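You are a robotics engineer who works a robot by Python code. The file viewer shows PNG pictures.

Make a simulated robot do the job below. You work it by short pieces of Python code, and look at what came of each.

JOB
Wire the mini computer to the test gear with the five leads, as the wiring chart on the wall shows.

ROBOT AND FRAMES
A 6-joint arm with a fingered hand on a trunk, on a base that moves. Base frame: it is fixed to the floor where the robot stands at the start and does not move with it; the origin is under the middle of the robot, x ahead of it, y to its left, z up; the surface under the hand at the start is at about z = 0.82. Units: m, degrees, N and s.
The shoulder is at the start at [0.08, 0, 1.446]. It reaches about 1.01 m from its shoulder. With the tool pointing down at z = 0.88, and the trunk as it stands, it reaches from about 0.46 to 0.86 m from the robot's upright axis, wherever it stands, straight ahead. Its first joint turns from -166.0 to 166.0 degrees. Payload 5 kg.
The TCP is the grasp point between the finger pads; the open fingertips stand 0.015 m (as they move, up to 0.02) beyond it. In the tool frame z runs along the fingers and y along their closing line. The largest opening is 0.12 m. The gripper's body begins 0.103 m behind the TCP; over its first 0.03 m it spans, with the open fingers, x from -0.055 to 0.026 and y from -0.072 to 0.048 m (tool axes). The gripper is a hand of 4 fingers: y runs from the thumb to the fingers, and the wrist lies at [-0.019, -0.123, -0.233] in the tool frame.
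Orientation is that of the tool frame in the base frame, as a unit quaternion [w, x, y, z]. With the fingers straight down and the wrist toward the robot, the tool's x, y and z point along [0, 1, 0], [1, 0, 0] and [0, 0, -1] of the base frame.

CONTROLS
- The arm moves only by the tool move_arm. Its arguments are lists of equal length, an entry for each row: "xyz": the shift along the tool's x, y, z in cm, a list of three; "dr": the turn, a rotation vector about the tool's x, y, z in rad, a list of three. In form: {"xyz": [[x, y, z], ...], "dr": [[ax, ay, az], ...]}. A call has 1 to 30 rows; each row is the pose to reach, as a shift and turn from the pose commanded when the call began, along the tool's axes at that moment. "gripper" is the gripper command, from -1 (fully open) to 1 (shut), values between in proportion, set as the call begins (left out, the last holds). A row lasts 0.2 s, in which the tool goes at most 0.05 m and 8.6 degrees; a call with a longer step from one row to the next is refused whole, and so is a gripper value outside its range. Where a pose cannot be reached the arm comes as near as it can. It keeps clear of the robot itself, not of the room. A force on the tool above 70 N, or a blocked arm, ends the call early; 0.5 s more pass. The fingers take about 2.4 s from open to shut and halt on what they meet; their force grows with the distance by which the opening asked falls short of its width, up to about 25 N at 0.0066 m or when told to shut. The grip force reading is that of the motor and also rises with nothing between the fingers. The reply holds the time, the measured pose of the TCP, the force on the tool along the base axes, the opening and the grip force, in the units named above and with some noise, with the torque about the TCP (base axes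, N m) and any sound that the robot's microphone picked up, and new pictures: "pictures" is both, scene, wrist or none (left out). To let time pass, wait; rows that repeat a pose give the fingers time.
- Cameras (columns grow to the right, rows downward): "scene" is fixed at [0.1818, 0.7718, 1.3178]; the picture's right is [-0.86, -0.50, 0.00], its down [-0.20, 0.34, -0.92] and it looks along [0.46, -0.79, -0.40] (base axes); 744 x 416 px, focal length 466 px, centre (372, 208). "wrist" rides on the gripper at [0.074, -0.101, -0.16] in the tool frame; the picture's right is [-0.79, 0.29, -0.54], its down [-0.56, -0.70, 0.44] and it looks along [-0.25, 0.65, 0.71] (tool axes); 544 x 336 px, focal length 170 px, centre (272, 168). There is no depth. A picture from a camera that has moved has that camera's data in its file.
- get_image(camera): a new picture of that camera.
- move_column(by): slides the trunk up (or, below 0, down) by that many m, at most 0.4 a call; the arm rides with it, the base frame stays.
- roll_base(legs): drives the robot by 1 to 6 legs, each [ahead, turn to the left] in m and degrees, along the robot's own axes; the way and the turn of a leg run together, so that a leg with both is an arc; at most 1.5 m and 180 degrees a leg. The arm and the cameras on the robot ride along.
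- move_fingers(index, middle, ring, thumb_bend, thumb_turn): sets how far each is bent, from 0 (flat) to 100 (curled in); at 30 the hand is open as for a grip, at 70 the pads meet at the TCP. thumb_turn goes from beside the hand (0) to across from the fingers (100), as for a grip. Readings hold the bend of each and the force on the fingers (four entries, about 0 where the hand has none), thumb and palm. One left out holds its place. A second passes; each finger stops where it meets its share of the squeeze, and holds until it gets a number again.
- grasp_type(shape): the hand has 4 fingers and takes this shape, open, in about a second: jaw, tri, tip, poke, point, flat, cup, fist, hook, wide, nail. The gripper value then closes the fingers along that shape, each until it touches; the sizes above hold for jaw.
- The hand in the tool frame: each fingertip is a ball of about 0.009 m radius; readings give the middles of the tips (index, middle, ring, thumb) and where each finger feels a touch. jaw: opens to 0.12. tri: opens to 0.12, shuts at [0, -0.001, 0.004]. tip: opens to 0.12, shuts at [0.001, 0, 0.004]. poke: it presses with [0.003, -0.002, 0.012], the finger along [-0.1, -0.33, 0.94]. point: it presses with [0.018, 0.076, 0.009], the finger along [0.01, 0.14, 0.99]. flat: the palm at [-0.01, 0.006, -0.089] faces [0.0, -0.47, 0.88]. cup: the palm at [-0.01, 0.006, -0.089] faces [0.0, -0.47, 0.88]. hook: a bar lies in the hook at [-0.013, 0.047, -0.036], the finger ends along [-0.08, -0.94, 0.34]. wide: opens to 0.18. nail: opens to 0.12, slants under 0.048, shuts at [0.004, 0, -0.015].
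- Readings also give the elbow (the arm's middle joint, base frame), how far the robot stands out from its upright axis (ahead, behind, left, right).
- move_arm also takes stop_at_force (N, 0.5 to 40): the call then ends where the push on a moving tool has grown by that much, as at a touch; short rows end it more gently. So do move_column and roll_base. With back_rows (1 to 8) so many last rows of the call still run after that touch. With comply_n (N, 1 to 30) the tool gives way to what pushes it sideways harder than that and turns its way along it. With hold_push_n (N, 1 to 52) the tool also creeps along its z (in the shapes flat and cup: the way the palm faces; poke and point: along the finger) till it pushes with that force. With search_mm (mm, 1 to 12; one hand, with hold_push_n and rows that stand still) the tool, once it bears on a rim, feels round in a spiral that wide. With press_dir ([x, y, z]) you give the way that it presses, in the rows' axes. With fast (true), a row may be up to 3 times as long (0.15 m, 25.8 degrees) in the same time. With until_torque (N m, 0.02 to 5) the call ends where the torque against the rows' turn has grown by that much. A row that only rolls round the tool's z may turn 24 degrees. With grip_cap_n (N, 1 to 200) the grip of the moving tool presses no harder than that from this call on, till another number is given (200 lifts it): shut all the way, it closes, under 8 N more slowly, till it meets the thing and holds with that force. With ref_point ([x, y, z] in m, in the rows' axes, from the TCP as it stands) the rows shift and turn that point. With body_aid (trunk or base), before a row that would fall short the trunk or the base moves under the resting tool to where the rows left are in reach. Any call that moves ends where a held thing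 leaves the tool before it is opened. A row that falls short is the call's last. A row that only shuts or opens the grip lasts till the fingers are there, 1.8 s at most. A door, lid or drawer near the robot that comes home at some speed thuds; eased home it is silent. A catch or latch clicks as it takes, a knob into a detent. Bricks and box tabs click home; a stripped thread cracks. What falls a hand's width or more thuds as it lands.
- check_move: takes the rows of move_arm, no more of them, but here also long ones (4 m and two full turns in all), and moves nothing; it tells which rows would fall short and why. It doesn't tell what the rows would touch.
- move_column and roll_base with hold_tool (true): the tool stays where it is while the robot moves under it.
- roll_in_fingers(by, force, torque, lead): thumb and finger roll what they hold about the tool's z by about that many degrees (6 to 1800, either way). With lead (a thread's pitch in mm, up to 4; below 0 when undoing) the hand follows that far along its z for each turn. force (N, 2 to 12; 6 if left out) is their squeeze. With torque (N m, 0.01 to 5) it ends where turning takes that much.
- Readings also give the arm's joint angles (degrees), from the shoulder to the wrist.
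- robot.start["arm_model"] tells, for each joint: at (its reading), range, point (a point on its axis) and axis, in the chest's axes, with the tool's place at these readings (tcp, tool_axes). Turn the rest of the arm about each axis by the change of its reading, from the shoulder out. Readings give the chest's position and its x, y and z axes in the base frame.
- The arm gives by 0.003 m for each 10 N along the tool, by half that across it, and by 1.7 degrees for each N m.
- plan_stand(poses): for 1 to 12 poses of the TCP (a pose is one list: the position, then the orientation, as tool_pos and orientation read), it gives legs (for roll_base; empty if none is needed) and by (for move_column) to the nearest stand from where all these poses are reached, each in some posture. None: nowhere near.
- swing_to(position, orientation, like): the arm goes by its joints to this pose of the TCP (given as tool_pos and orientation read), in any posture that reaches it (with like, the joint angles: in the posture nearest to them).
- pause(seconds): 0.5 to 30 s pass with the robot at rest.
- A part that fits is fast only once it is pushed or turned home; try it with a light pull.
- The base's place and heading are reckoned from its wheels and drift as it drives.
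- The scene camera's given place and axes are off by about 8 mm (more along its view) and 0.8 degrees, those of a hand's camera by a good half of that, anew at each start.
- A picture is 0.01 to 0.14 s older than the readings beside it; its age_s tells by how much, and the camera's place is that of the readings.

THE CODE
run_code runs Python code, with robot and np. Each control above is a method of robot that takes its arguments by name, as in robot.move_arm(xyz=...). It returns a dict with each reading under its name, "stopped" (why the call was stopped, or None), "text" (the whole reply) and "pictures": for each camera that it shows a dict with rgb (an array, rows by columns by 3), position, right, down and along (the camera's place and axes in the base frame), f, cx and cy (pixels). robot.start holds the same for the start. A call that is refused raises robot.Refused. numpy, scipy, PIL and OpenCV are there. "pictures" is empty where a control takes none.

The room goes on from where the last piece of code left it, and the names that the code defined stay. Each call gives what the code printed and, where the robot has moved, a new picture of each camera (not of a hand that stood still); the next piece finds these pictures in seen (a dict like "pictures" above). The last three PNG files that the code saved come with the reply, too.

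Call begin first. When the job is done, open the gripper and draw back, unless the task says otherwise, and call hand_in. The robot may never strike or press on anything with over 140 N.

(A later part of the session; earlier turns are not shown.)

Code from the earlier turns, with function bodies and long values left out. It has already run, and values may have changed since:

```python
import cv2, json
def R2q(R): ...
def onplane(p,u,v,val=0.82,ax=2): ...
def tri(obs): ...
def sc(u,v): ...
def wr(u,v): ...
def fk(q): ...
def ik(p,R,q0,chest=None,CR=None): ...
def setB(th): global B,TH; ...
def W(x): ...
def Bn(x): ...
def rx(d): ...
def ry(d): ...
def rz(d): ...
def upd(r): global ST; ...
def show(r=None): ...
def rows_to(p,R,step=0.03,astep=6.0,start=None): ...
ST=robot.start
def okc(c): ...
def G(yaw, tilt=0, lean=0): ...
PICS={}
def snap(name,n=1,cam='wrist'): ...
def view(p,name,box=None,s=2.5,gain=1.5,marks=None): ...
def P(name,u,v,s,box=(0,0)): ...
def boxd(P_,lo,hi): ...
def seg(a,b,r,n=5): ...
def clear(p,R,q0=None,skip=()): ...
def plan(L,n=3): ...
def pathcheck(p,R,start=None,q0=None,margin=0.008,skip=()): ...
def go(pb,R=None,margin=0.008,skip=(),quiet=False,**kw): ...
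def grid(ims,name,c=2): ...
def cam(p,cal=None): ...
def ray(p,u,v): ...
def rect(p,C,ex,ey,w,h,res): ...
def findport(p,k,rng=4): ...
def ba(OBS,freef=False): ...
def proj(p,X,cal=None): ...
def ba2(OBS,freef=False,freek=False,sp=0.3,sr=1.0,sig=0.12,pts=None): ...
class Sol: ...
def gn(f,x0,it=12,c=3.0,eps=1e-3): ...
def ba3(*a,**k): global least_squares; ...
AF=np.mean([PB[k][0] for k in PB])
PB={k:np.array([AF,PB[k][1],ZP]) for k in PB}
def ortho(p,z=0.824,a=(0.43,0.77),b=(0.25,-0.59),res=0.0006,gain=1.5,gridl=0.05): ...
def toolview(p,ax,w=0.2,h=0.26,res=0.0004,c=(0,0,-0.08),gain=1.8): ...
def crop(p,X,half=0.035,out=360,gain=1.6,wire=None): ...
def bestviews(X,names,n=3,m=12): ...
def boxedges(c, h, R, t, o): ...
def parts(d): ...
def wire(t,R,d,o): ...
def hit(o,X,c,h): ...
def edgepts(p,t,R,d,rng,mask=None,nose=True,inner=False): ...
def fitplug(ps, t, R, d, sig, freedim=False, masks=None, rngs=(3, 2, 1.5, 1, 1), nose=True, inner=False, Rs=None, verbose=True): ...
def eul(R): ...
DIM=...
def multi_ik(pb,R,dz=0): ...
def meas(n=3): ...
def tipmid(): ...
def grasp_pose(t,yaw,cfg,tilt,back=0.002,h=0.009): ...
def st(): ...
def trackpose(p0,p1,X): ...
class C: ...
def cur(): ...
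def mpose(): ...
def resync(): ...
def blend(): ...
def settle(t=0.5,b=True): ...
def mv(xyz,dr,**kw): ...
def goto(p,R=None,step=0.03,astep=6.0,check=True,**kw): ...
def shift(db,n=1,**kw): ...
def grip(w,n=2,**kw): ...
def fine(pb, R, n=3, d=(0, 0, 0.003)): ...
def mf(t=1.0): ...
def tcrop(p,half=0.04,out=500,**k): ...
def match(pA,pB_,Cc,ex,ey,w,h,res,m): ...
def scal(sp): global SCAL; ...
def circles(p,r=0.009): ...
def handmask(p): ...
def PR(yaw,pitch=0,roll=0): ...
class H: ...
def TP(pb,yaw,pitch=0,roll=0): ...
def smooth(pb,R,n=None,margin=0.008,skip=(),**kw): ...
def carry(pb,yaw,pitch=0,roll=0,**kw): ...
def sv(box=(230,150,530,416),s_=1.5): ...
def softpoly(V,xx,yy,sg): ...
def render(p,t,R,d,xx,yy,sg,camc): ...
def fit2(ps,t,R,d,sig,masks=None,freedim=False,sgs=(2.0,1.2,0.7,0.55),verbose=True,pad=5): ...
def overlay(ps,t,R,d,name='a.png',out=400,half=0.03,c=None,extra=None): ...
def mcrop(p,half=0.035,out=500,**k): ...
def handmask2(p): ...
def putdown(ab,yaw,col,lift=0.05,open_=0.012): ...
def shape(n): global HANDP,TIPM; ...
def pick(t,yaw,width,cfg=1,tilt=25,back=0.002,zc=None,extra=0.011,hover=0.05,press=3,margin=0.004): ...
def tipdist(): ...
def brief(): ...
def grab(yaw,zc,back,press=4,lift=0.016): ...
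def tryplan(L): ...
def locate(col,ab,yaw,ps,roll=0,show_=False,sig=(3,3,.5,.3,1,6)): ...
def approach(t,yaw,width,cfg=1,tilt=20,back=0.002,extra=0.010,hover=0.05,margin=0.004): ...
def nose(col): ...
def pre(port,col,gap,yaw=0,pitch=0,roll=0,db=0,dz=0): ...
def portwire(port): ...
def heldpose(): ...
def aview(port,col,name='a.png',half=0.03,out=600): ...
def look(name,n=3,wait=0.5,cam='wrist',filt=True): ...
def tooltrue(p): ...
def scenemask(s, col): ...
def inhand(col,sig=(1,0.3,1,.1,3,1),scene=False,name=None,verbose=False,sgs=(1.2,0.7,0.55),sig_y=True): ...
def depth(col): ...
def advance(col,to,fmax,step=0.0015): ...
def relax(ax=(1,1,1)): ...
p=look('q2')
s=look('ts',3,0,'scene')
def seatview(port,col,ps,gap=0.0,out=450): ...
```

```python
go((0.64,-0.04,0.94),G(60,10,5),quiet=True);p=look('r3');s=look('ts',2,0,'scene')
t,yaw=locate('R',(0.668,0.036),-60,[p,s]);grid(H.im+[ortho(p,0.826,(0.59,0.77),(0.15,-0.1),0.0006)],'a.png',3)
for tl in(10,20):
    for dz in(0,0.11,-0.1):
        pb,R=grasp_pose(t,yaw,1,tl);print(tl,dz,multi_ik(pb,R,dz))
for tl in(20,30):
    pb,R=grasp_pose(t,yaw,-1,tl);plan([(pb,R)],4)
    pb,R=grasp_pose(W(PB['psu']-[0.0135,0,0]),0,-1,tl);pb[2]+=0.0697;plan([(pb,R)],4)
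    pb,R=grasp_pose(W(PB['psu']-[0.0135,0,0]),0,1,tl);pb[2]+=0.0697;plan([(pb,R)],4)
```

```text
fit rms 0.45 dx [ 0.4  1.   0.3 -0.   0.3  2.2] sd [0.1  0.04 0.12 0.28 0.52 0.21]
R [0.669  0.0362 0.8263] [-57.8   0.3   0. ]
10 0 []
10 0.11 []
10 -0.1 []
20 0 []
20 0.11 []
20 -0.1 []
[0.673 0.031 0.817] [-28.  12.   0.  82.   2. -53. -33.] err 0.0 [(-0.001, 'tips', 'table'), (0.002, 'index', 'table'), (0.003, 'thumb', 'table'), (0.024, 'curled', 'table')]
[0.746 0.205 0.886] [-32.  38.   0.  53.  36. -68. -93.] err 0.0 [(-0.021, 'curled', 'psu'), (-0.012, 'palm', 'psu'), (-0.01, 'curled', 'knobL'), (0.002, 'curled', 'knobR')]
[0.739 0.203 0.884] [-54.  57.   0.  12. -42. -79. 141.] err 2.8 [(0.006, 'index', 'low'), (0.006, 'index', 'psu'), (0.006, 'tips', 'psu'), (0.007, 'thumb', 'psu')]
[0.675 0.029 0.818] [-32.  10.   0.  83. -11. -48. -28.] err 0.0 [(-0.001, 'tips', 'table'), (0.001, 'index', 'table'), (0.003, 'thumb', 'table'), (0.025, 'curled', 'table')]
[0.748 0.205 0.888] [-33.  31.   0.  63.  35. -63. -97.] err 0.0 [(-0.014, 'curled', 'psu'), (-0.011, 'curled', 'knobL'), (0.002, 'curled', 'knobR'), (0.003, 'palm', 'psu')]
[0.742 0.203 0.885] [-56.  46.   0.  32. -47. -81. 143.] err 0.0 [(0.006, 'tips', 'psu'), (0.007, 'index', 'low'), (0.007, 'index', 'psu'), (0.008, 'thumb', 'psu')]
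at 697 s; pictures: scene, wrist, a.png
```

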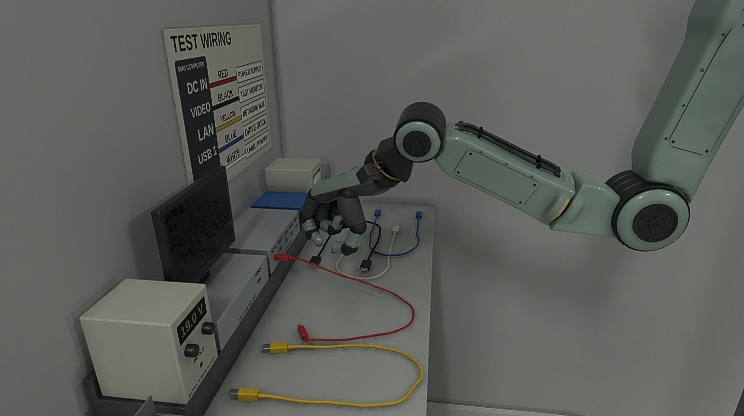

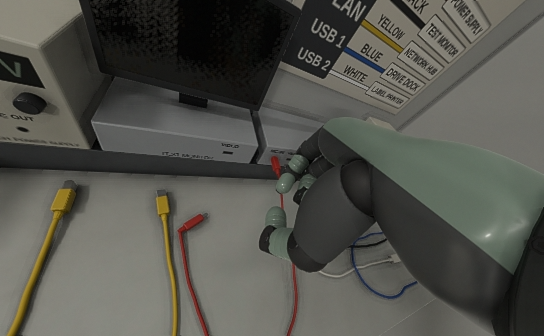

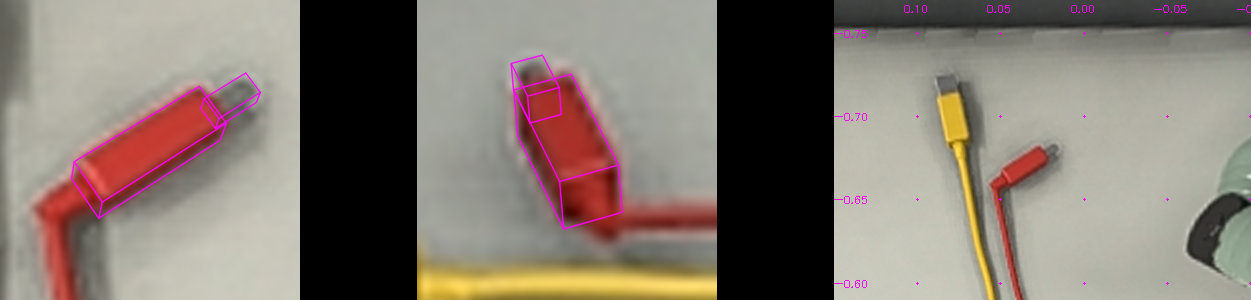

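```python
shape('tip')
approach(t,yaw,0.010,cfg=-1,tilt=12,back=0.0);grab(yaw,0.826,0.0,press=3)
carry((0.65,0.0,0.85),5,margin=0.003)
putdown((0.65,0.0),5,'R',lift=0.05,open_=0.008)
go((0.63,-0.03,0.93),G(120,0,5),quiet=True);go((0.63,-0.05,0.92),G(60,10,5),quiet=True);p=look('r3');s=look('ts',2,0,'scene')
t,yaw=locate('R',(0.65,0.0),5,[p,s]);grid(H.im+[ortho(p,0.826,(0.59,0.77),(0.15,-0.1),0.0006)],'a.png',3)
```

```text
touch
pB [0.6684 0.0356 0.8367] tipz 11.6 F [ 0.2 -0.1  0. ] d 38.6 gf 0.0 ff 0.0 0.1 mid [1.2 0.  3.9]
pB [0.6686 0.0357 0.8367] tipz 11.5 F [-0.2 -0.1  3. ] d 25.1 gf 5.0 ff 7.2 5.7 mid [ 0.8 -1.6  4.2]
pB [0.6686 0.0357 0.8367] tipz 12.0 F [-0.1 -0.   3.3] d 24.2 gf 10.1 ff 11.0 9.0 mid [ 1.  -1.8  3.6]
pB [0.6681 0.0371 0.8514] tipz 26.7 F [-0.1  0.1  0.1] d 24.2 gf 9.7 ff 9.1 8.2 mid [ 1.  -1.8  3.6]
>> stopped in row 3: the held thing left the tool; the commanded pose is now the measured one
Traceback (most recent call last):
  File "code61", line 5, in <module>
    putdown((0.65,0.0),5,'R',lift=0.05,open_=0.008)
    ~~~~~~~^^^^^^^^^^^^^^^^^^^^^^^^^^^^^^^^^^^^^^^^
  File "code41", line 5, in putdown
    carry((*ab,zc+0.010),yaw,margin=0.001);settle()
    ~~~~~^^^^^^^^^^^^^^^^^^^^^^^^^^^^^^^^^
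  File "code32", line 14, in carry
    def carry(pb,yaw,pitch=0,roll=0,**kw): return smooth(*TP(pb,yaw,pitch,roll),**kw)
                                                  ~~~~~~^^^^^^^^^^^^^^^^^^^^^^^^^^^^^
  File "code32", line 12, in smooth
    if r['stopped']: raise RuntimeError('stopped '+r['stopped'])
                     ^^^^^^^^^^^^^^^^^^^^^^^^^^^^^^^^^^^^^^^^^^^
RuntimeError: stopped stopped in row 3: the held thing left the tool; the commanded pose is now the measured one
at 722 s; pictures: scene, wrist
```

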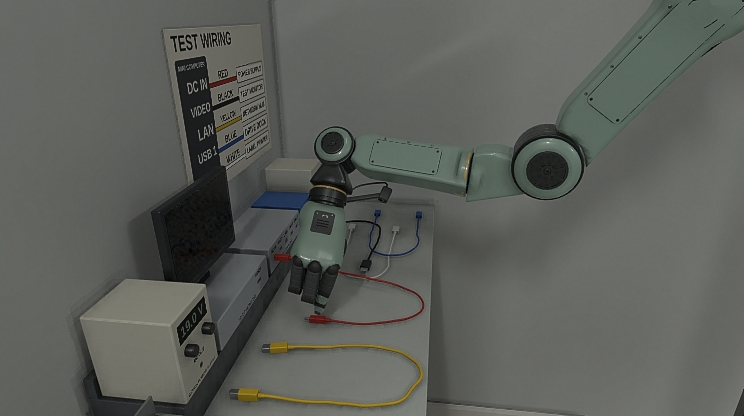

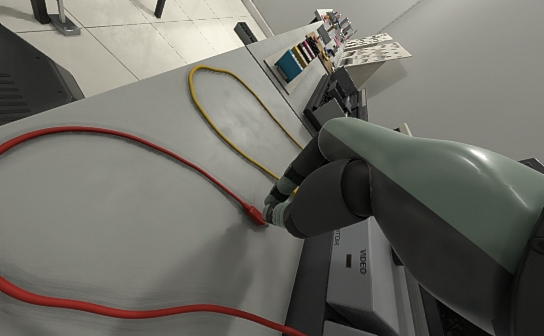

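```python
shift((0,0,0.04),3);shape('nail');grip(0.02)
go((0.63,-0.03,0.93),G(120,0,5),quiet=True);go((0.63,-0.05,0.92),G(60,10,5),quiet=True);p=look('r3');s=look('ts',2,0,'scene')
print(Bn(onplane(s,318,320,0.826)))
t,yaw=locate('R',Bn(onplane(s,318,320,0.826))[:2],5,[p,s]);grid(H.im+[ortho(p,0.826,(0.59,0.77),(0.15,-0.1),0.0006)],'a.png',3)
```

```text
[ 0.6518 -0.0011  0.826 ]
fit rms 0.45 dx [ 1.6 -1.4  0.8 -0.2  1.  -4.9] sd [0.08 0.08 0.1  0.28 0.45 0.3 ]
R [ 0.6535 -0.0023  0.8268] [ 0.1  1.  -0.2]
at 733 s; pictures: scene, wrist, a.png
```

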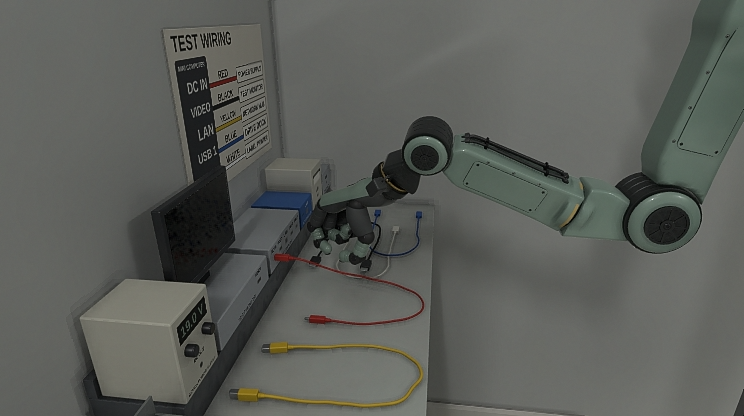

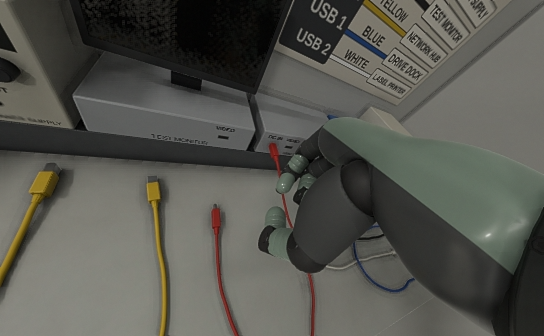

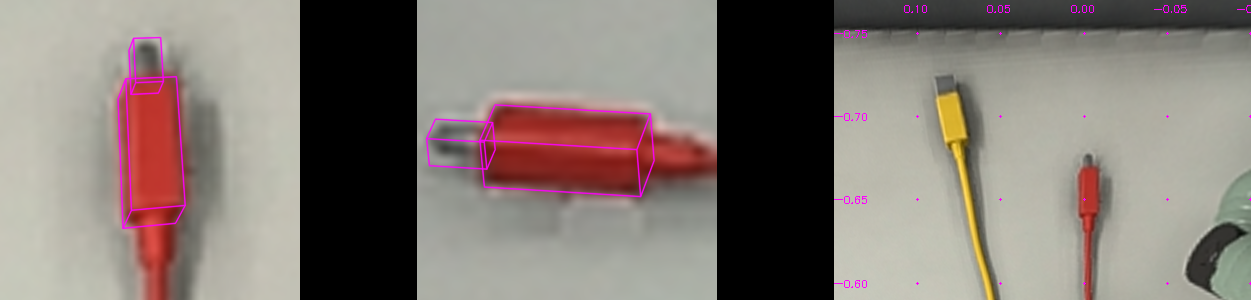

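```python
def column(by):
    if by<0: shift((0,0,-by),max(2,int(-by/0.03)+1))
    upd(robot.move_column(by=by));settle(0.5,False);resync();C.var=1;print('trunk',ST['chest position'])
column(-0.06)
go((0.63,-0.01,0.92),G(30,20,0),quiet=True)
pb,R=grasp_pose(W(PB['psu']-[0.0135,0,0]),0,1,20);pb[2]+=0.0697;plan([(pb,R),grasp_pose(t,yaw,1,20)],3)
approach(t,yaw,0.010,tilt=20,back=0.004);grab(yaw,0.826,0.004);grip(0,2,grip_cap_n=200)
inhand('R')
carry((0.66,0.06,0.89),0,margin=0.002,n=12)
smooth(*pre('psu','R',0.035),margin=0.002);settle();brief()
fine(*pre('psu','R',0.006),3,d=(-0.003,0,0))
inhand('R');inhand('R');aview('psu','R');print(PB['psu'])
```

```text
trunk [0.0007, -0.0002, 1.3846]
[0.739 0.203 0.884] [-54.  48.   0.  40. -41. -94. 128.] err 0.0 [(0.006, 'index', 'low'), (0.006, 'index', 'psu'), (0.006, 'tips', 'psu')]
[ 0.654 -0.003  0.814] [-39.  18.   0.  82. -41. -92. 110.] err 0.0 [(-0.001, 'tips', 'table'), (0.002, 'index', 'table'), (0.003, 'thumb', 'table')]
touch
pB [ 0.6501 -0.0013  0.8144] tipz 9.6 F [ 0.9 -1.   0.7] d 39.9 gf 0.1 ff 0.1 0.5 mid [  3.2  -0.6 -16.2]
pB [ 0.6503 -0.0027  0.8136] tipz 9.8 F [-0.  0.  4.] d 25.9 gf 4.5 ff 5.5 6.0 mid [  3.9  -1.8 -16.9]
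pB [ 0.6503 -0.0027  0.8136] tipz 9.2 F [-0.1  0.6  2.3] d 26.0 gf 10.2 ff 8.6 10.6 mid [  3.6  -1.9 -16.4]
pB [ 0.6501 -0.0021  0.8293] tipz 24.3 F [-0.2 -0.  -0.3] d 25.2 gf 4.5 ff 4.1 4.0 mid [  4.   -1.6 -15.6]
held: off [ 7.9 -1.7 -9.3] rel tips [ 7.  -0.  -3.9] ypr [2.4 9.1 0.2] nose [677.    0.4 836.1] d 25.0 gf 10.6
pB [0.6923 0.2019 0.8835] tipz 78.7 F [0.  0.2 0. ] d 23.8 gf 10.9 ff 10.3 10.3 mid [  5.1  -2.2 -15.6]
held: off [ 8.1 -2.  -9. ] rel tips [ 6.8 -0.7 -3.7] ypr [0.3 0.9 0.2] nose [747.4 203.7 894.9] d 24.4 gf 11.3
held: off [ 8.5 -2.2 -9.3] rel tips [ 6.6 -0.6 -3.7] ypr [ 0.7 -3.2  0.2] nose [747.5 204.  897.1] d 24.4 gf 11.6
[0.7528 0.2035 0.8957]
at 766 s; pictures: scene, wrist, a.png
```

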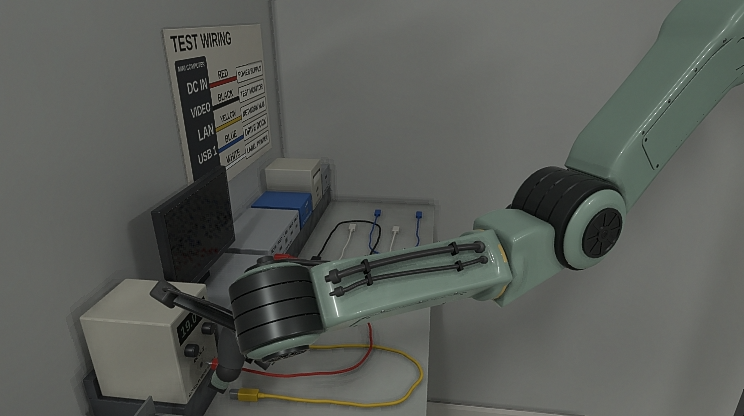

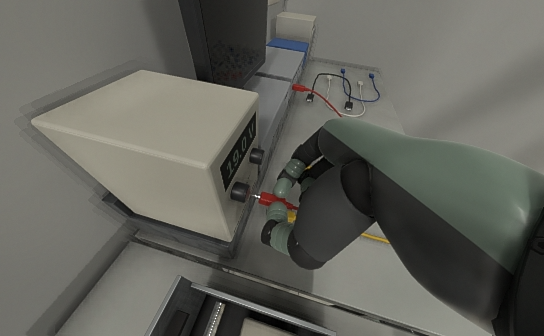

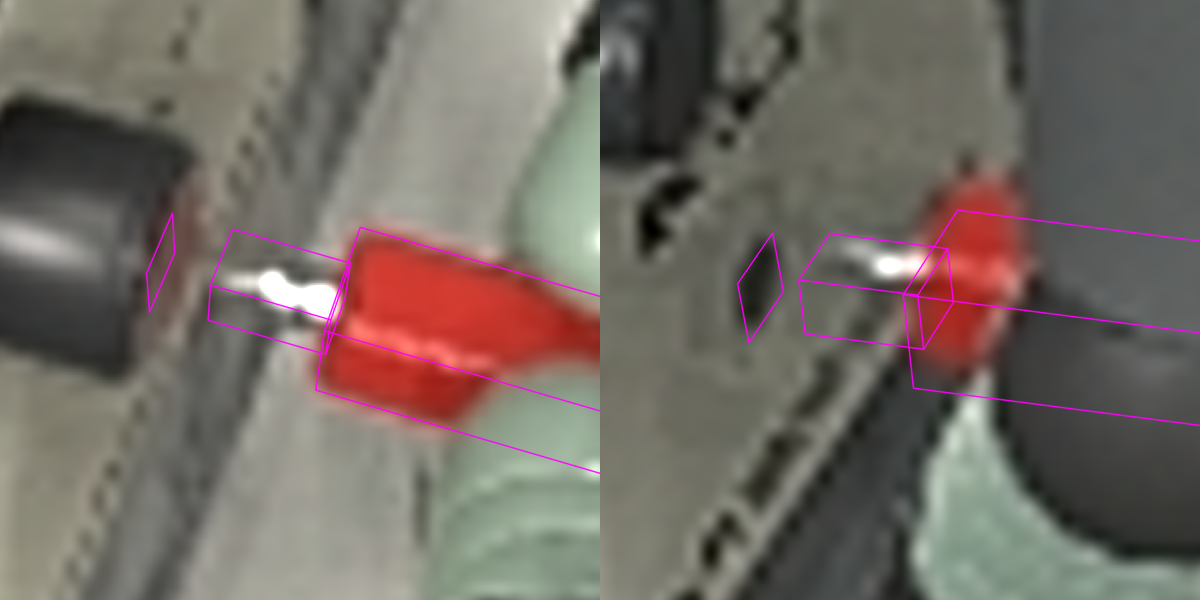

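```python
p=PICS['av'];s=PICS['avs'];t,Rp=heldpose();ms=scenemask(s,'R')
a=cv2.GaussianBlur(s['rgb'],(0,0),.5);red=(a[...,0]-a[...,1])>25
u=proj(s,t+Rp[:,0]*0.0135);xx,yy=np.meshgrid(np.arange(744),np.arange(416))
ms2=((xx>u[0]+7)|((xx>u[0]+3)&~red)).astype(np.uint8)
for m in(ms,ms2):
    t2,R2,d=fit2([p,s],t,Rp,DIM['R'],(2,2,2,.1,5,3),[handmask2(p),m],sgs=(1.2,.7,.55));print(Bn(t2+R2[:,0]*nose('R'))*1000,eul(R2),C.R.T@(t2-C.p)*1000,tipmid()*1000)
grid([crop(x,t2,0.035,600,gain=2,wire=wire(t2,R2,d,cam(x)[0])+circles(x))[0] for x in(p,s)],'a.png')
print(Bn(C.p-mpose()[0]),C.var,eul(C.R@np.diag([1,-1,-1])))
```

```text
fit rms 0.65 dx [ 0.2 -0.1 -0.1  0.  -3.5  3.3] sd [0.09 0.28 0.46 0.1  1.09 0.7 ]
[747.5162 205.2548 898.4341] [ 3.9859 -6.7165 -0.0586] [ 8.5877 -2.1302 -9.1898] [  4.15  -2.4  -15.65]
fit rms 0.67 dx [ 0.1  0.5  1.2 -0.  -3.7  2.6] sd [0.09 0.18 0.28 0.1  1.05 0.68]
[747.3327 205.5352 899.8137] [ 3.2427 -6.9834 -0.0101] [  9.0248  -2.7151 -10.3973] [  4.15  -2.4  -15.65]
[0.0005 0.0006 0.0005] 0.07078520339697668 [ -2.738  -29.5203   0.5394]
at 766 s; pictures: a.png
```

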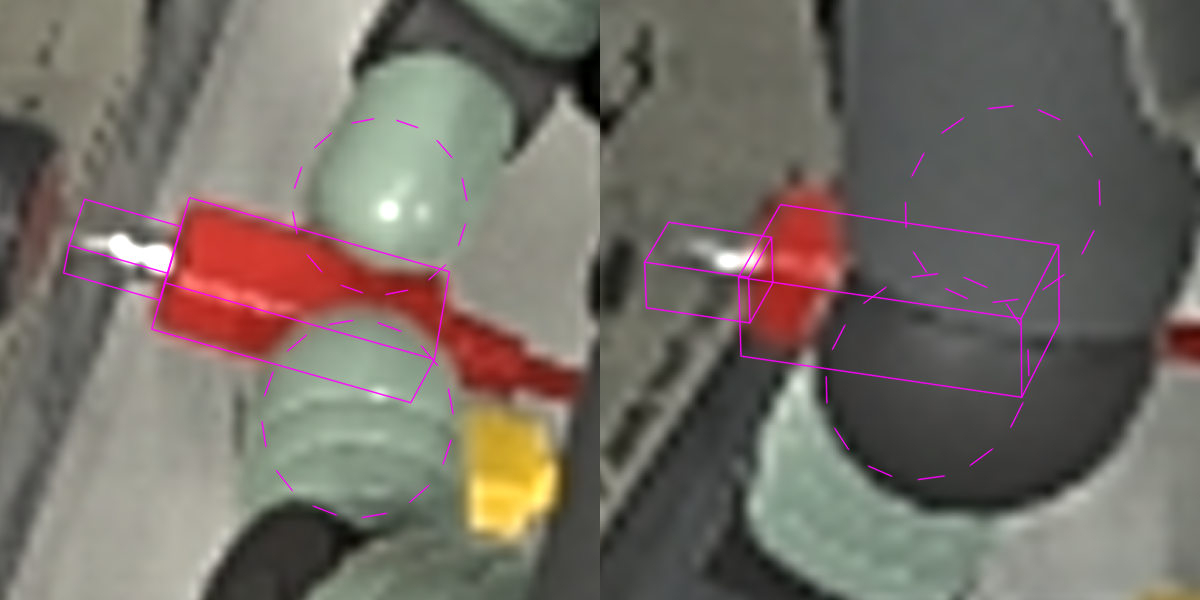

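```python
H.Rrel=PR(0).T@G(0,20)
H.off=np.array([0.0085,-0.0024,-0.0100])
shift((-0.005,0,0))
goto(W(pre('psu','R',0.012)[0]),pre('psu','R',0.012)[1]);settle()
fine(*pre('psu','R',0.005),2,d=(-0.003,0,0))
inhand('R',sig=(1,.3,1,.05,.05,.5));aview('psu','R')
```

```text
held: off [ 8.2 -2.  -8.9] rel tips [ 6.5 -0.1 -4.7] ypr [1.4 0.  0.1] nose [748.2 203.8 894.5] d 24.5 gf 10.9
at 771 s; pictures: scene, wrist, a.png
```

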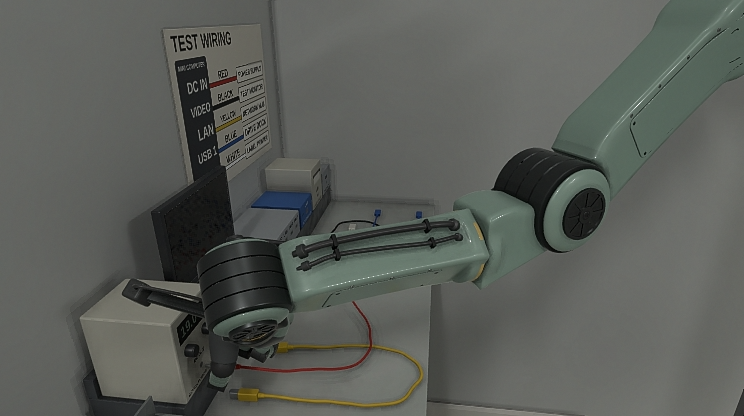

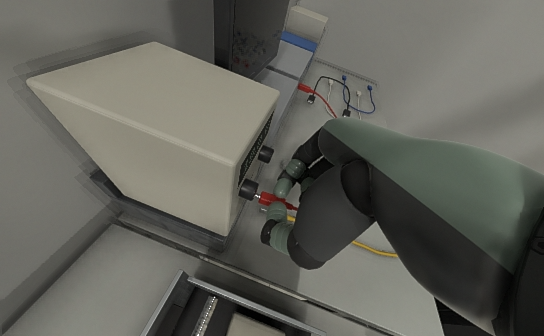

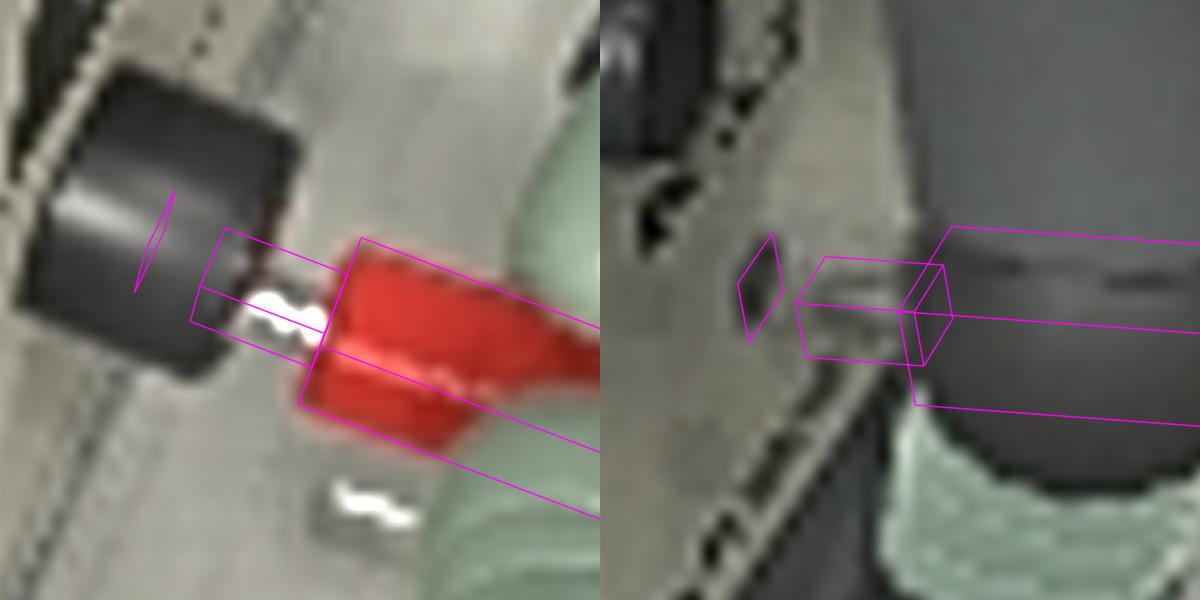

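```python
goto(W(pre('psu','R',0.002,dz=-0.0003)[0]),pre('psu','R',0.002)[1]);settle()
advance('R',4,4.5);brief();aview('psu','R')
```

```text
[(-0.6, (-0.1, -0.2, -0.1)), (0.9, (-0.1, -0.1, -0.3)), (2.4, (-0.7, -0.5, -0.5)), (3.9, (-2.3, -0.9, -0.5))]
pB [0.7285 0.2015 0.8843] tipz 79.3 F [-2.3 -0.9 -0.5] d 24.6 gf 13.1 ff 13.0 12.6 mid [  5.3  -2.3 -15.1]
at 778 s; pictures: scene, wrist, a.png
```

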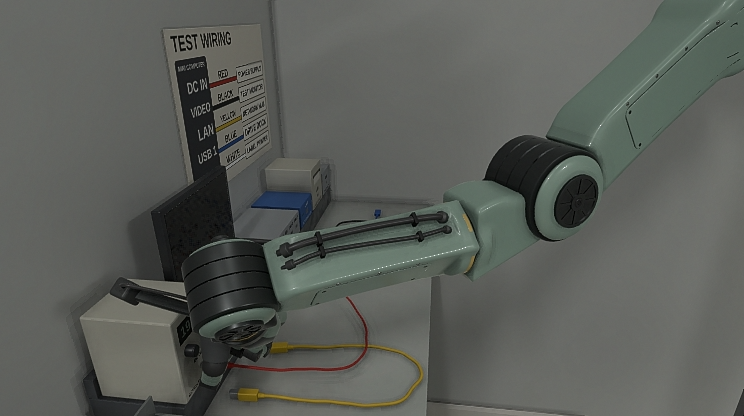

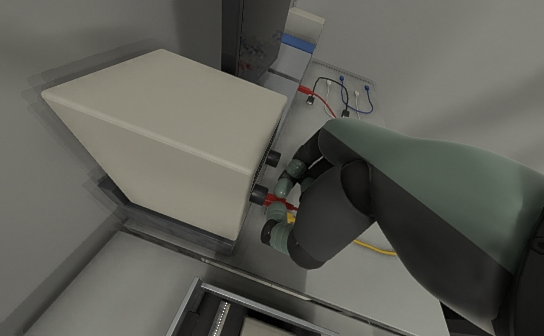

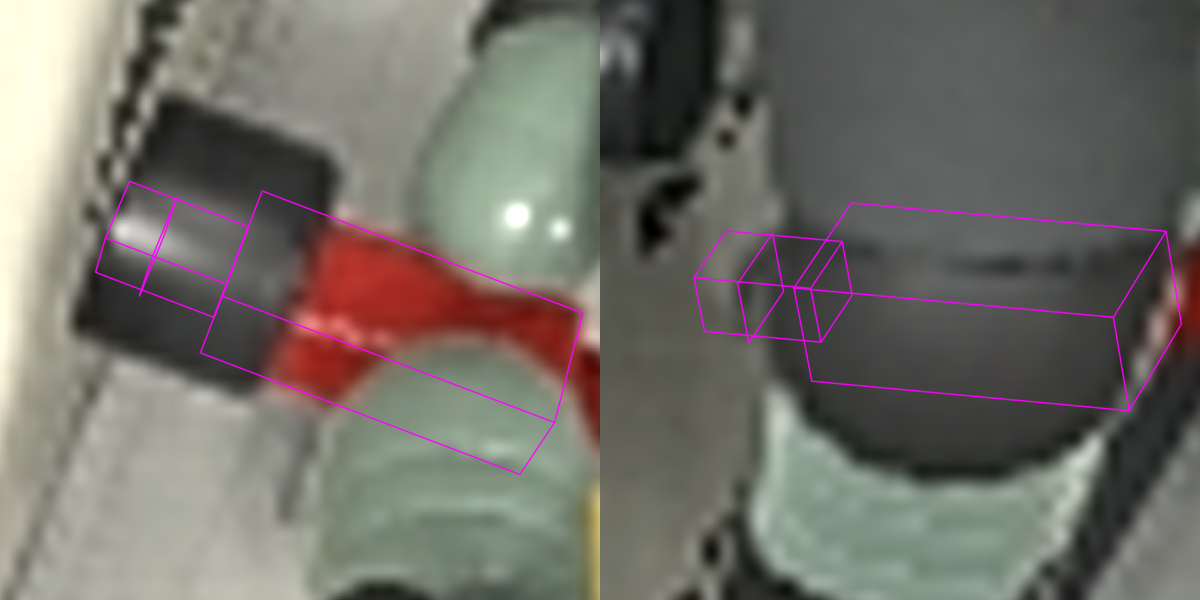

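```python
advance('R',7.5,8);print(relax());p=look('q0',3,filt=False)
grip(0.016,3);settle();brief();p2=look('q1',3,filt=False)
shift((0.0005,0,-0.004),2);settle();p3=look('q2',3,filt=False)
grip(0,5,grip_cap_n=200);mf();brief();p4=look('q3',3,filt=False)
grid([crop(x,W(PB['psu']-[0.02,0,0]),0.03,350,gain=1.8)[0] for x in(p,p2,p3,p4)],'a.png',4)
```

```text
[(5.4, (-3.0, -0.4, 0.1)), (6.9, (-4.2, -0.3, 0.3)), (8.4, (-5.1, -0.2, 0.2))]
[-0.1978  0.2848 -0.47  ]
pB [0.7303 0.2019 0.8852] tipz 79.3 F [ 0.2 -0.2  0.1] d 36.1 gf 0.0 ff 0.1 0.0 mid [  3.3   0.1 -14.8]
pB [0.731  0.2015 0.8816] tipz 77.6 F [ 0.6 -0.5 -0. ] d 25.3 gf 24.2 ff 20.9 20.2 mid [  4.6  -2.2 -16.4]
at 794 s; pictures: scene, wrist, a.png
```

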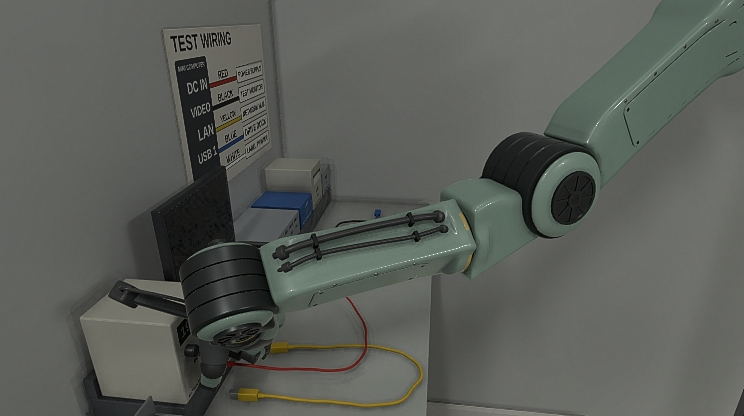

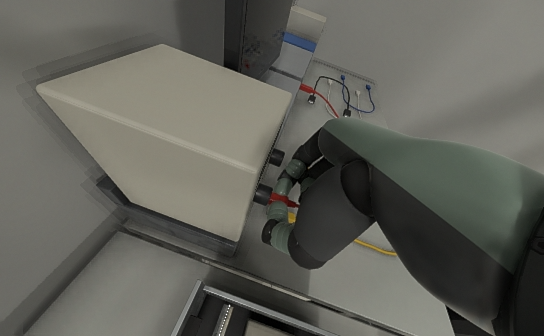

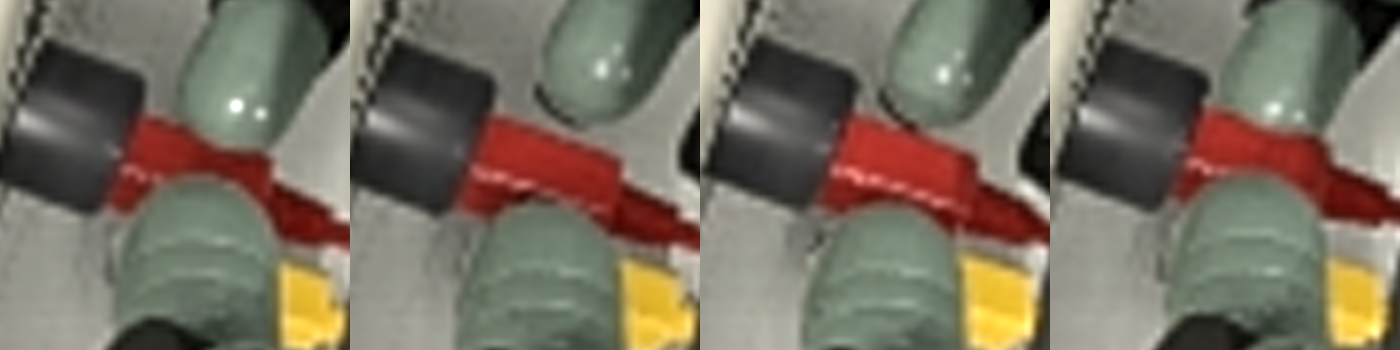

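```python
def seat(fmax=20,step=0.0015,maxn=14):
    log=[];snap_=False;after=0
    for i in range(maxn):
        r=shift((step,0,0));txt=r['text'];F=mf(0.7);txt+=ST['text']
        log.append(tuple(float(x) for x in F.round(1)))
        if snap_: after+=1
        if 'heard' in txt: snap_=True;log.append('SOUND')
        if np.linalg.norm(F)>fmax or r['stopped'] or (after>=1 and F[0]<-11) or after>=3: break
    print(log);return snap_
def pulltest():
    relax();look('q',1,filt=False);a=PICS['q']['tool'][0];shift((-0.002,0,0));F=mf();relax();look('q',1,filt=False);print('pull',F.round(1),'moved',(Bn(PICS['q']['tool'][0]-a)*1000).round(1))
if seat():
    pulltest();grip(0.018,3);settle();shift((-0.02,0,0.018),4);settle()
    go((0.68,0.17,0.92),G(30,30,5),quiet=True)
    p=look('q2');s=look('ts',3,0,'scene');grid(seatview('psu','R',[p,s]),'a.png')
```

```text
>> heard: snap
[(-2.3, -1.1, -0.1), (-5.9, 0.2, -0.2), (-8.4, -0.9, 0.0), (-11.2, -0.8, -0.1), (-12.3, -0.9, -0.1), (-15.4, -0.6, 0.3), (-11.1, 0.1, 0.2), 'SOUND', (-14.1, -0.6, -0.1)]
pull [ 2.3  1.7 -0.1] moved [-0.4  0.2 -0. ]
at 816 s; pictures: scene, wrist, a.png
```

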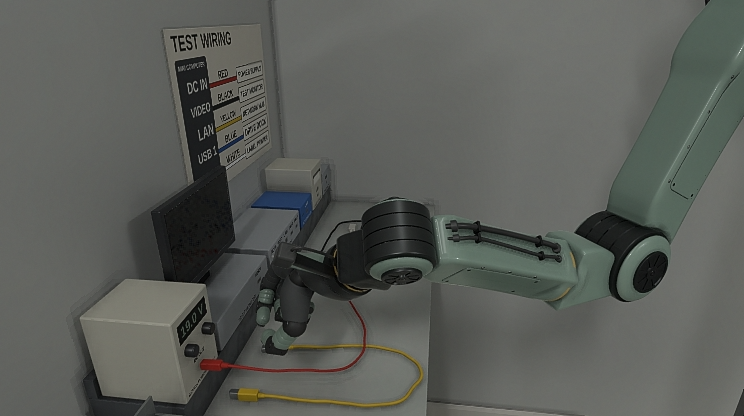

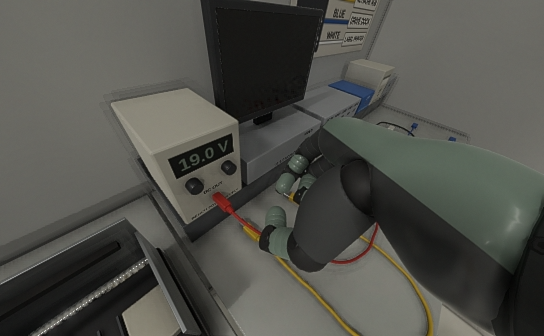

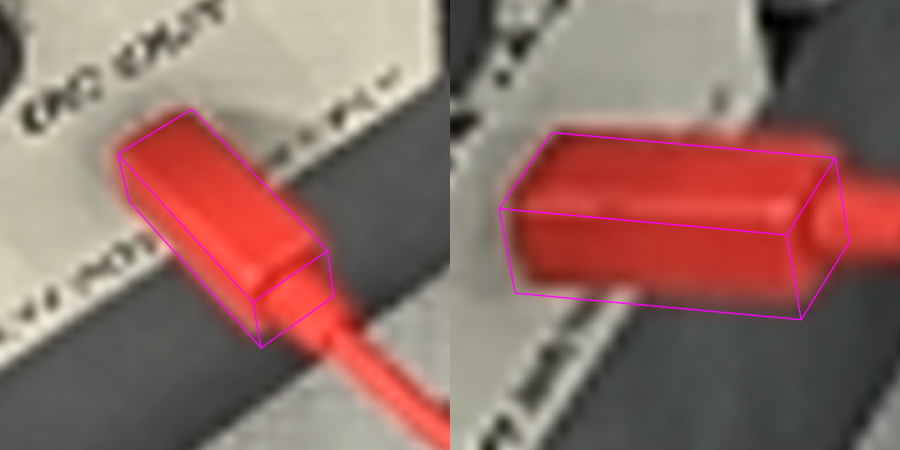

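```python
go((0.64,0.05,0.97),G(50,20,5),quiet=True);go((0.61,-0.24,0.93),G(75,10,0),quiet=True);p=look('k0');s=look('ts',2,0,'scene')
t,yaw=locate('K',(0.5983,-0.2006),86,[p,s]);ims=H.im
approach(t,yaw,0.0195,tilt=12,back=0.002,extra=0.009);grab(yaw,0.826,0.002);grip(0,2,grip_cap_n=200);brief()
inhand('K',sig=(1,.3,1,.05,.05,.5));grid(ims+H.im,'a.png',3)
L=[((0.61,-0.26,1.0),60,25,0),((0.64,-0.30,1.15),25,50,0),((0.67,-0.30,1.27),10,65,0),((0.68,-0.27,1.37),0,70,0),((0.69,-0.17,1.39),0,70,0)]
tryplan(L)
```

```text
fit rms 0.39 dx [ 1.  -0.6  0.2 -0.3  0.5  0.5] sd [0.07 0.07 0.19 0.29 0.51 0.28]
K [ 0.599  -0.1996  0.8263] [86.5  0.5 -0.3]
touch
pB [ 0.6003 -0.2027  0.8141] tipz 9.8 F [-0.1  0.2  1.4] d 48.2 gf 0.1 ff 0.0 0.7 mid [  3.    0.5 -16.4]
pB [ 0.5999 -0.2036  0.8134] tipz 8.7 F [-0.2  0.3  4.3] d 35.2 gf 4.9 ff 4.8 7.9 mid [  4.2  -2.4 -15.8]
pB [ 0.5999 -0.2036  0.8134] tipz 8.7 F [-0.5  0.5  3.6] d 35.2 gf 9.4 ff 9.7 10.5 mid [  4.2  -2.4 -15.8]
pB [ 0.6003 -0.2031  0.8281] tipz 23.4 F [ 0.5 -0.2 -0.5] d 35.2 gf 10.0 ff 8.2 8.3 mid [  4.2  -2.4 -15.8]
pB [ 0.6003 -0.2031  0.8281] tipz 22.9 F [-0.  -0.4 -0.2] d 34.1 gf 25.1 ff 23.9 24.0 mid [  3.6  -1.5 -15.4]
held: off [  5.2  -1.4 -11.1] rel tips [ 2.2 -0.2 -4.4] ypr [86.  0.  0.] nose [ 601.  -177.8  839.8] d 33.7 gf 25.1
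((0.61, -0.26, 1.0), 60, 25, 0) [ 19.  18.   0. 105.  37. -86.  11.] 0.0 (0.119, 'index', 'prn')
((0.64, -0.3, 1.15), 25, 50, 0) [ 15.  16.   0. 121.  22. -72.  56.] 0.0 (0.176, 'palm', 'side')
((0.67, -0.3, 1.27), 10, 65, 0) [  6.  23.   0. 126.   0. -68.  81.] 0.0 (0.192, 'index', 'side')
((0.68, -0.27, 1.37), 0, 70, 0) [ -5.  33.   0. 128. -20. -78.  91.] 0.0 (0.197, 'tips', 'wall')
((0.69, -0.17, 1.39), 0, 70, 0) [-19.  36.   0. 130. -34. -83.  93.] 0.0 (0.187, 'tips', 'wall')
at 837 s; pictures: scene, wrist, a.png
```

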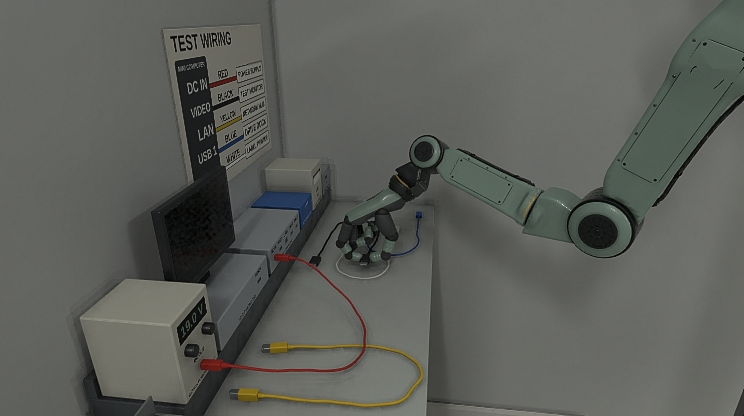

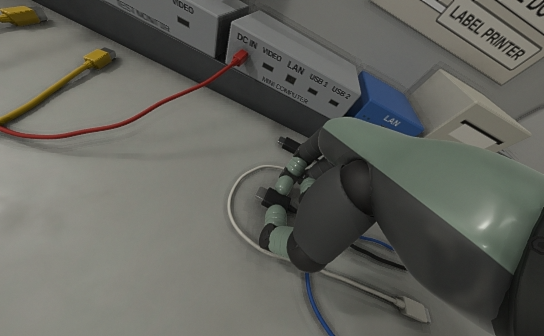

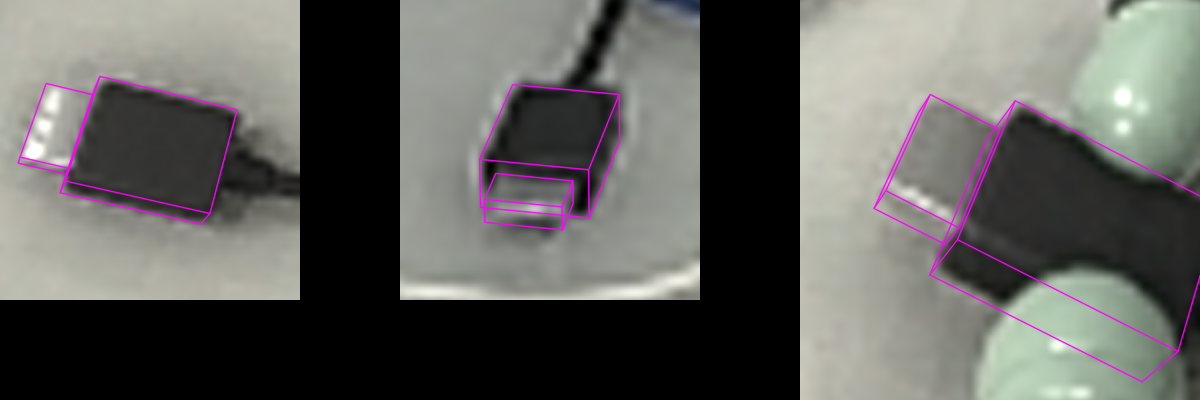

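```python
grip(0,2,grip_cap_n=12)
ims=[]
for a in L[:3]:
    carry(*a,n=18,margin=0.003);settle();brief();ims.append(sv((290,160,440,310),3))
grid(ims,'a.png',3)
```

```text
pB [ 0.6124 -0.2584  0.9879] tipz 181.6 F [-0.5  0.1 -0.3] d 34.6 gf 11.5 ff 12.1 12.1 mid [  4.   -2.2 -15.4]
pB [ 0.6463 -0.298   1.1394] tipz 329.1 F [-0.5  0.1 -0.2] d 34.6 gf 12.2 ff 12.0 12.1 mid [  4.   -2.2 -15.4]
pB [ 0.6793 -0.2998  1.2632] tipz 449.5 F [ 0.2 -0.3 -0.4] d 34.6 gf 11.7 ff 12.0 11.9 mid [  4.   -2.2 -15.4]
at 852 s; pictures: scene, wrist, a.png
```

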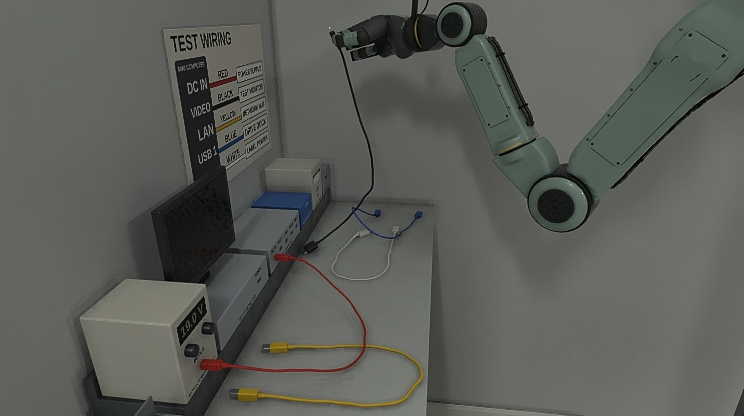

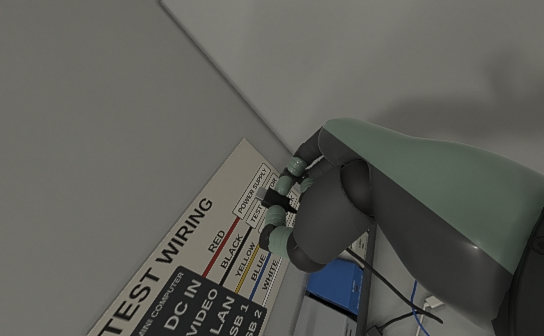

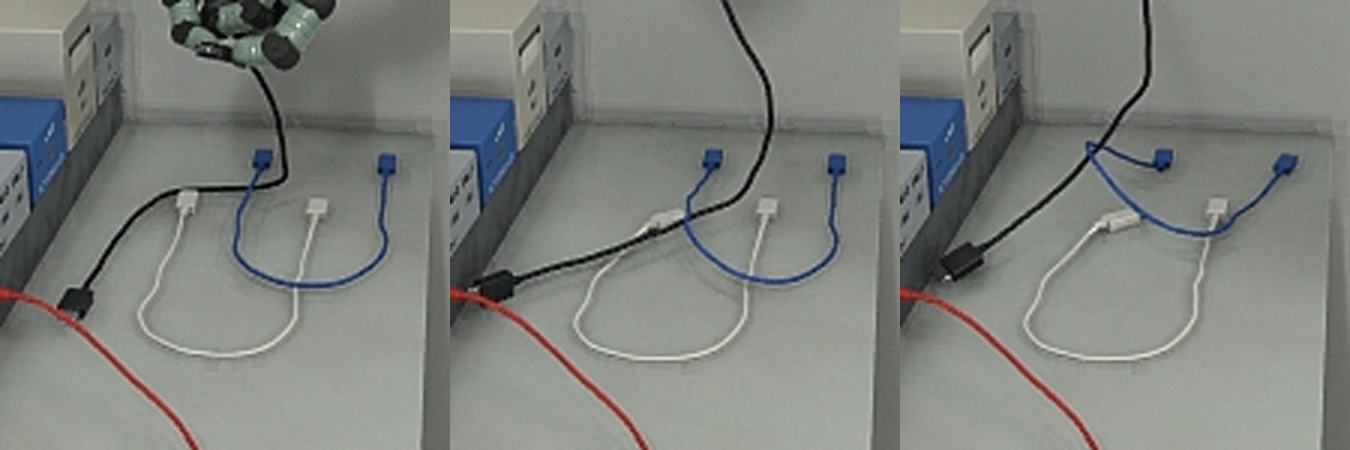

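```python
ims=[]
for a in [((0.66,-0.33,1.32),5,70,0),((0.66,-0.33,1.36),0,70,0),((0.66,-0.33,1.40),0,70,0)]:
    carry(*a,n=14,margin=0.003);settle(1);brief();ims.append(sv((290,160,440,310),3))
grid(ims,'a.png',3)
```

```text
pB [ 0.6711 -0.3306  1.3132] tipz 498.3 F [ 0.1  0.4 -0.5] d 34.6 gf 12.2 ff 11.9 11.9 mid [  4.   -2.2 -15.4]
pB [ 0.6711 -0.3317  1.3537] tipz 538.4 F [ 0.3  0.1 -0.3] d 32.6 gf 11.9 ff 12.2 12.0 mid [  3.6  -2.6 -15.8]
pB [ 0.6703 -0.3314  1.3931] tipz 578.0 F [-0.1 -0.1 -0.4] d 33.9 gf 11.7 ff 11.2 11.3 mid [  4.   -2.5 -14.8]
at 864 s; pictures: scene, wrist, a.png
```

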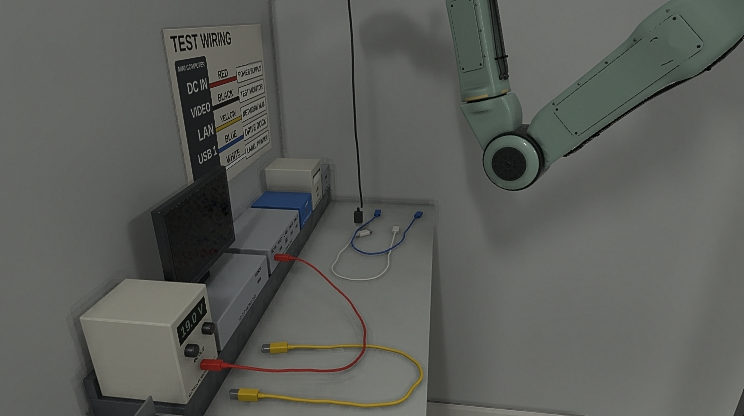

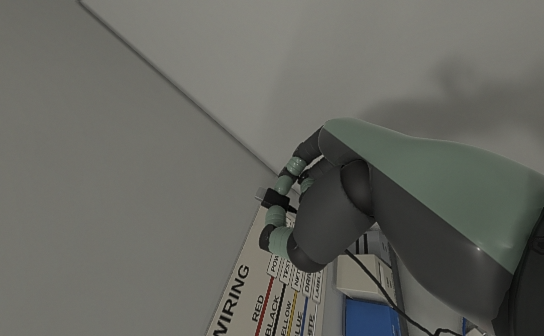

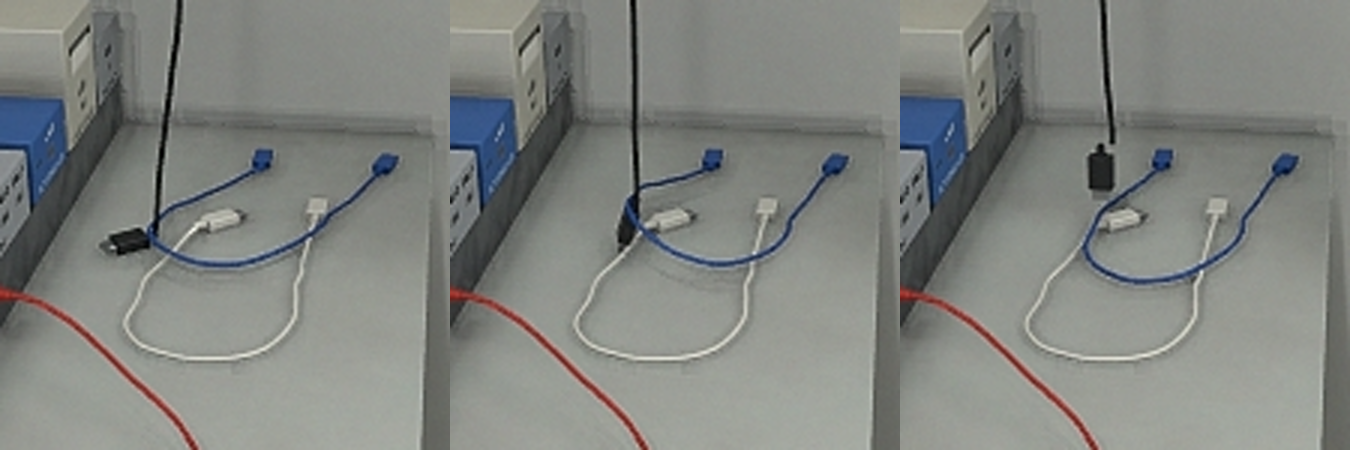

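```python
L=[((0.63,-0.25,1.44),0,72,0),((0.63,-0.02,1.44),0,72,0),((0.715,-0.005,1.40),0,72,0)]
tryplan(L)
ims=[]
for a in L:
    carry(*a,n=30,margin=0.003)
settle(8);brief();ims.append(sv((240,230,420,380),2.5));settle(.7);ims.append(sv((240,230,420,380),2.5))
grid(ims,'a.png',2)
s=PICS['ts']
for z in(0.821,0.84,0.86): print(z,(proj(s,W((0.70,-0.005,z)))-[240,230])*2.5)
```

```text
((0.63, -0.25, 1.44), 0, 72, 0) [ -5.  40.   0. 137. -20. -92.  87.] 0.0 (0.222, 'arm', 'table')
((0.63, -0.02, 1.44), 0, 72, 0) [-44.  41.   0. 135. -58. -92.  89.] 0.0 (0.226, 'arm', 'table')
((0.715, -0.005, 1.4), 0, 72, 0) [-41.  39.   0. 120. -57. -83. 103.] 0.0 (0.162, 'tips', 'wall')
pB [ 0.7254 -0.0073  1.3943] tipz 579.1 F [ 0.  -0.  -0.4] d 33.8 gf 12.1 ff 11.5 11.5 mid [  4.2  -1.9 -16.2]
0.821 [129.6421 222.4898]
0.84 [127.5715 199.747 ]
0.86 [125.3513 175.3622]
at 895 s; pictures: scene, wrist, a.png
```

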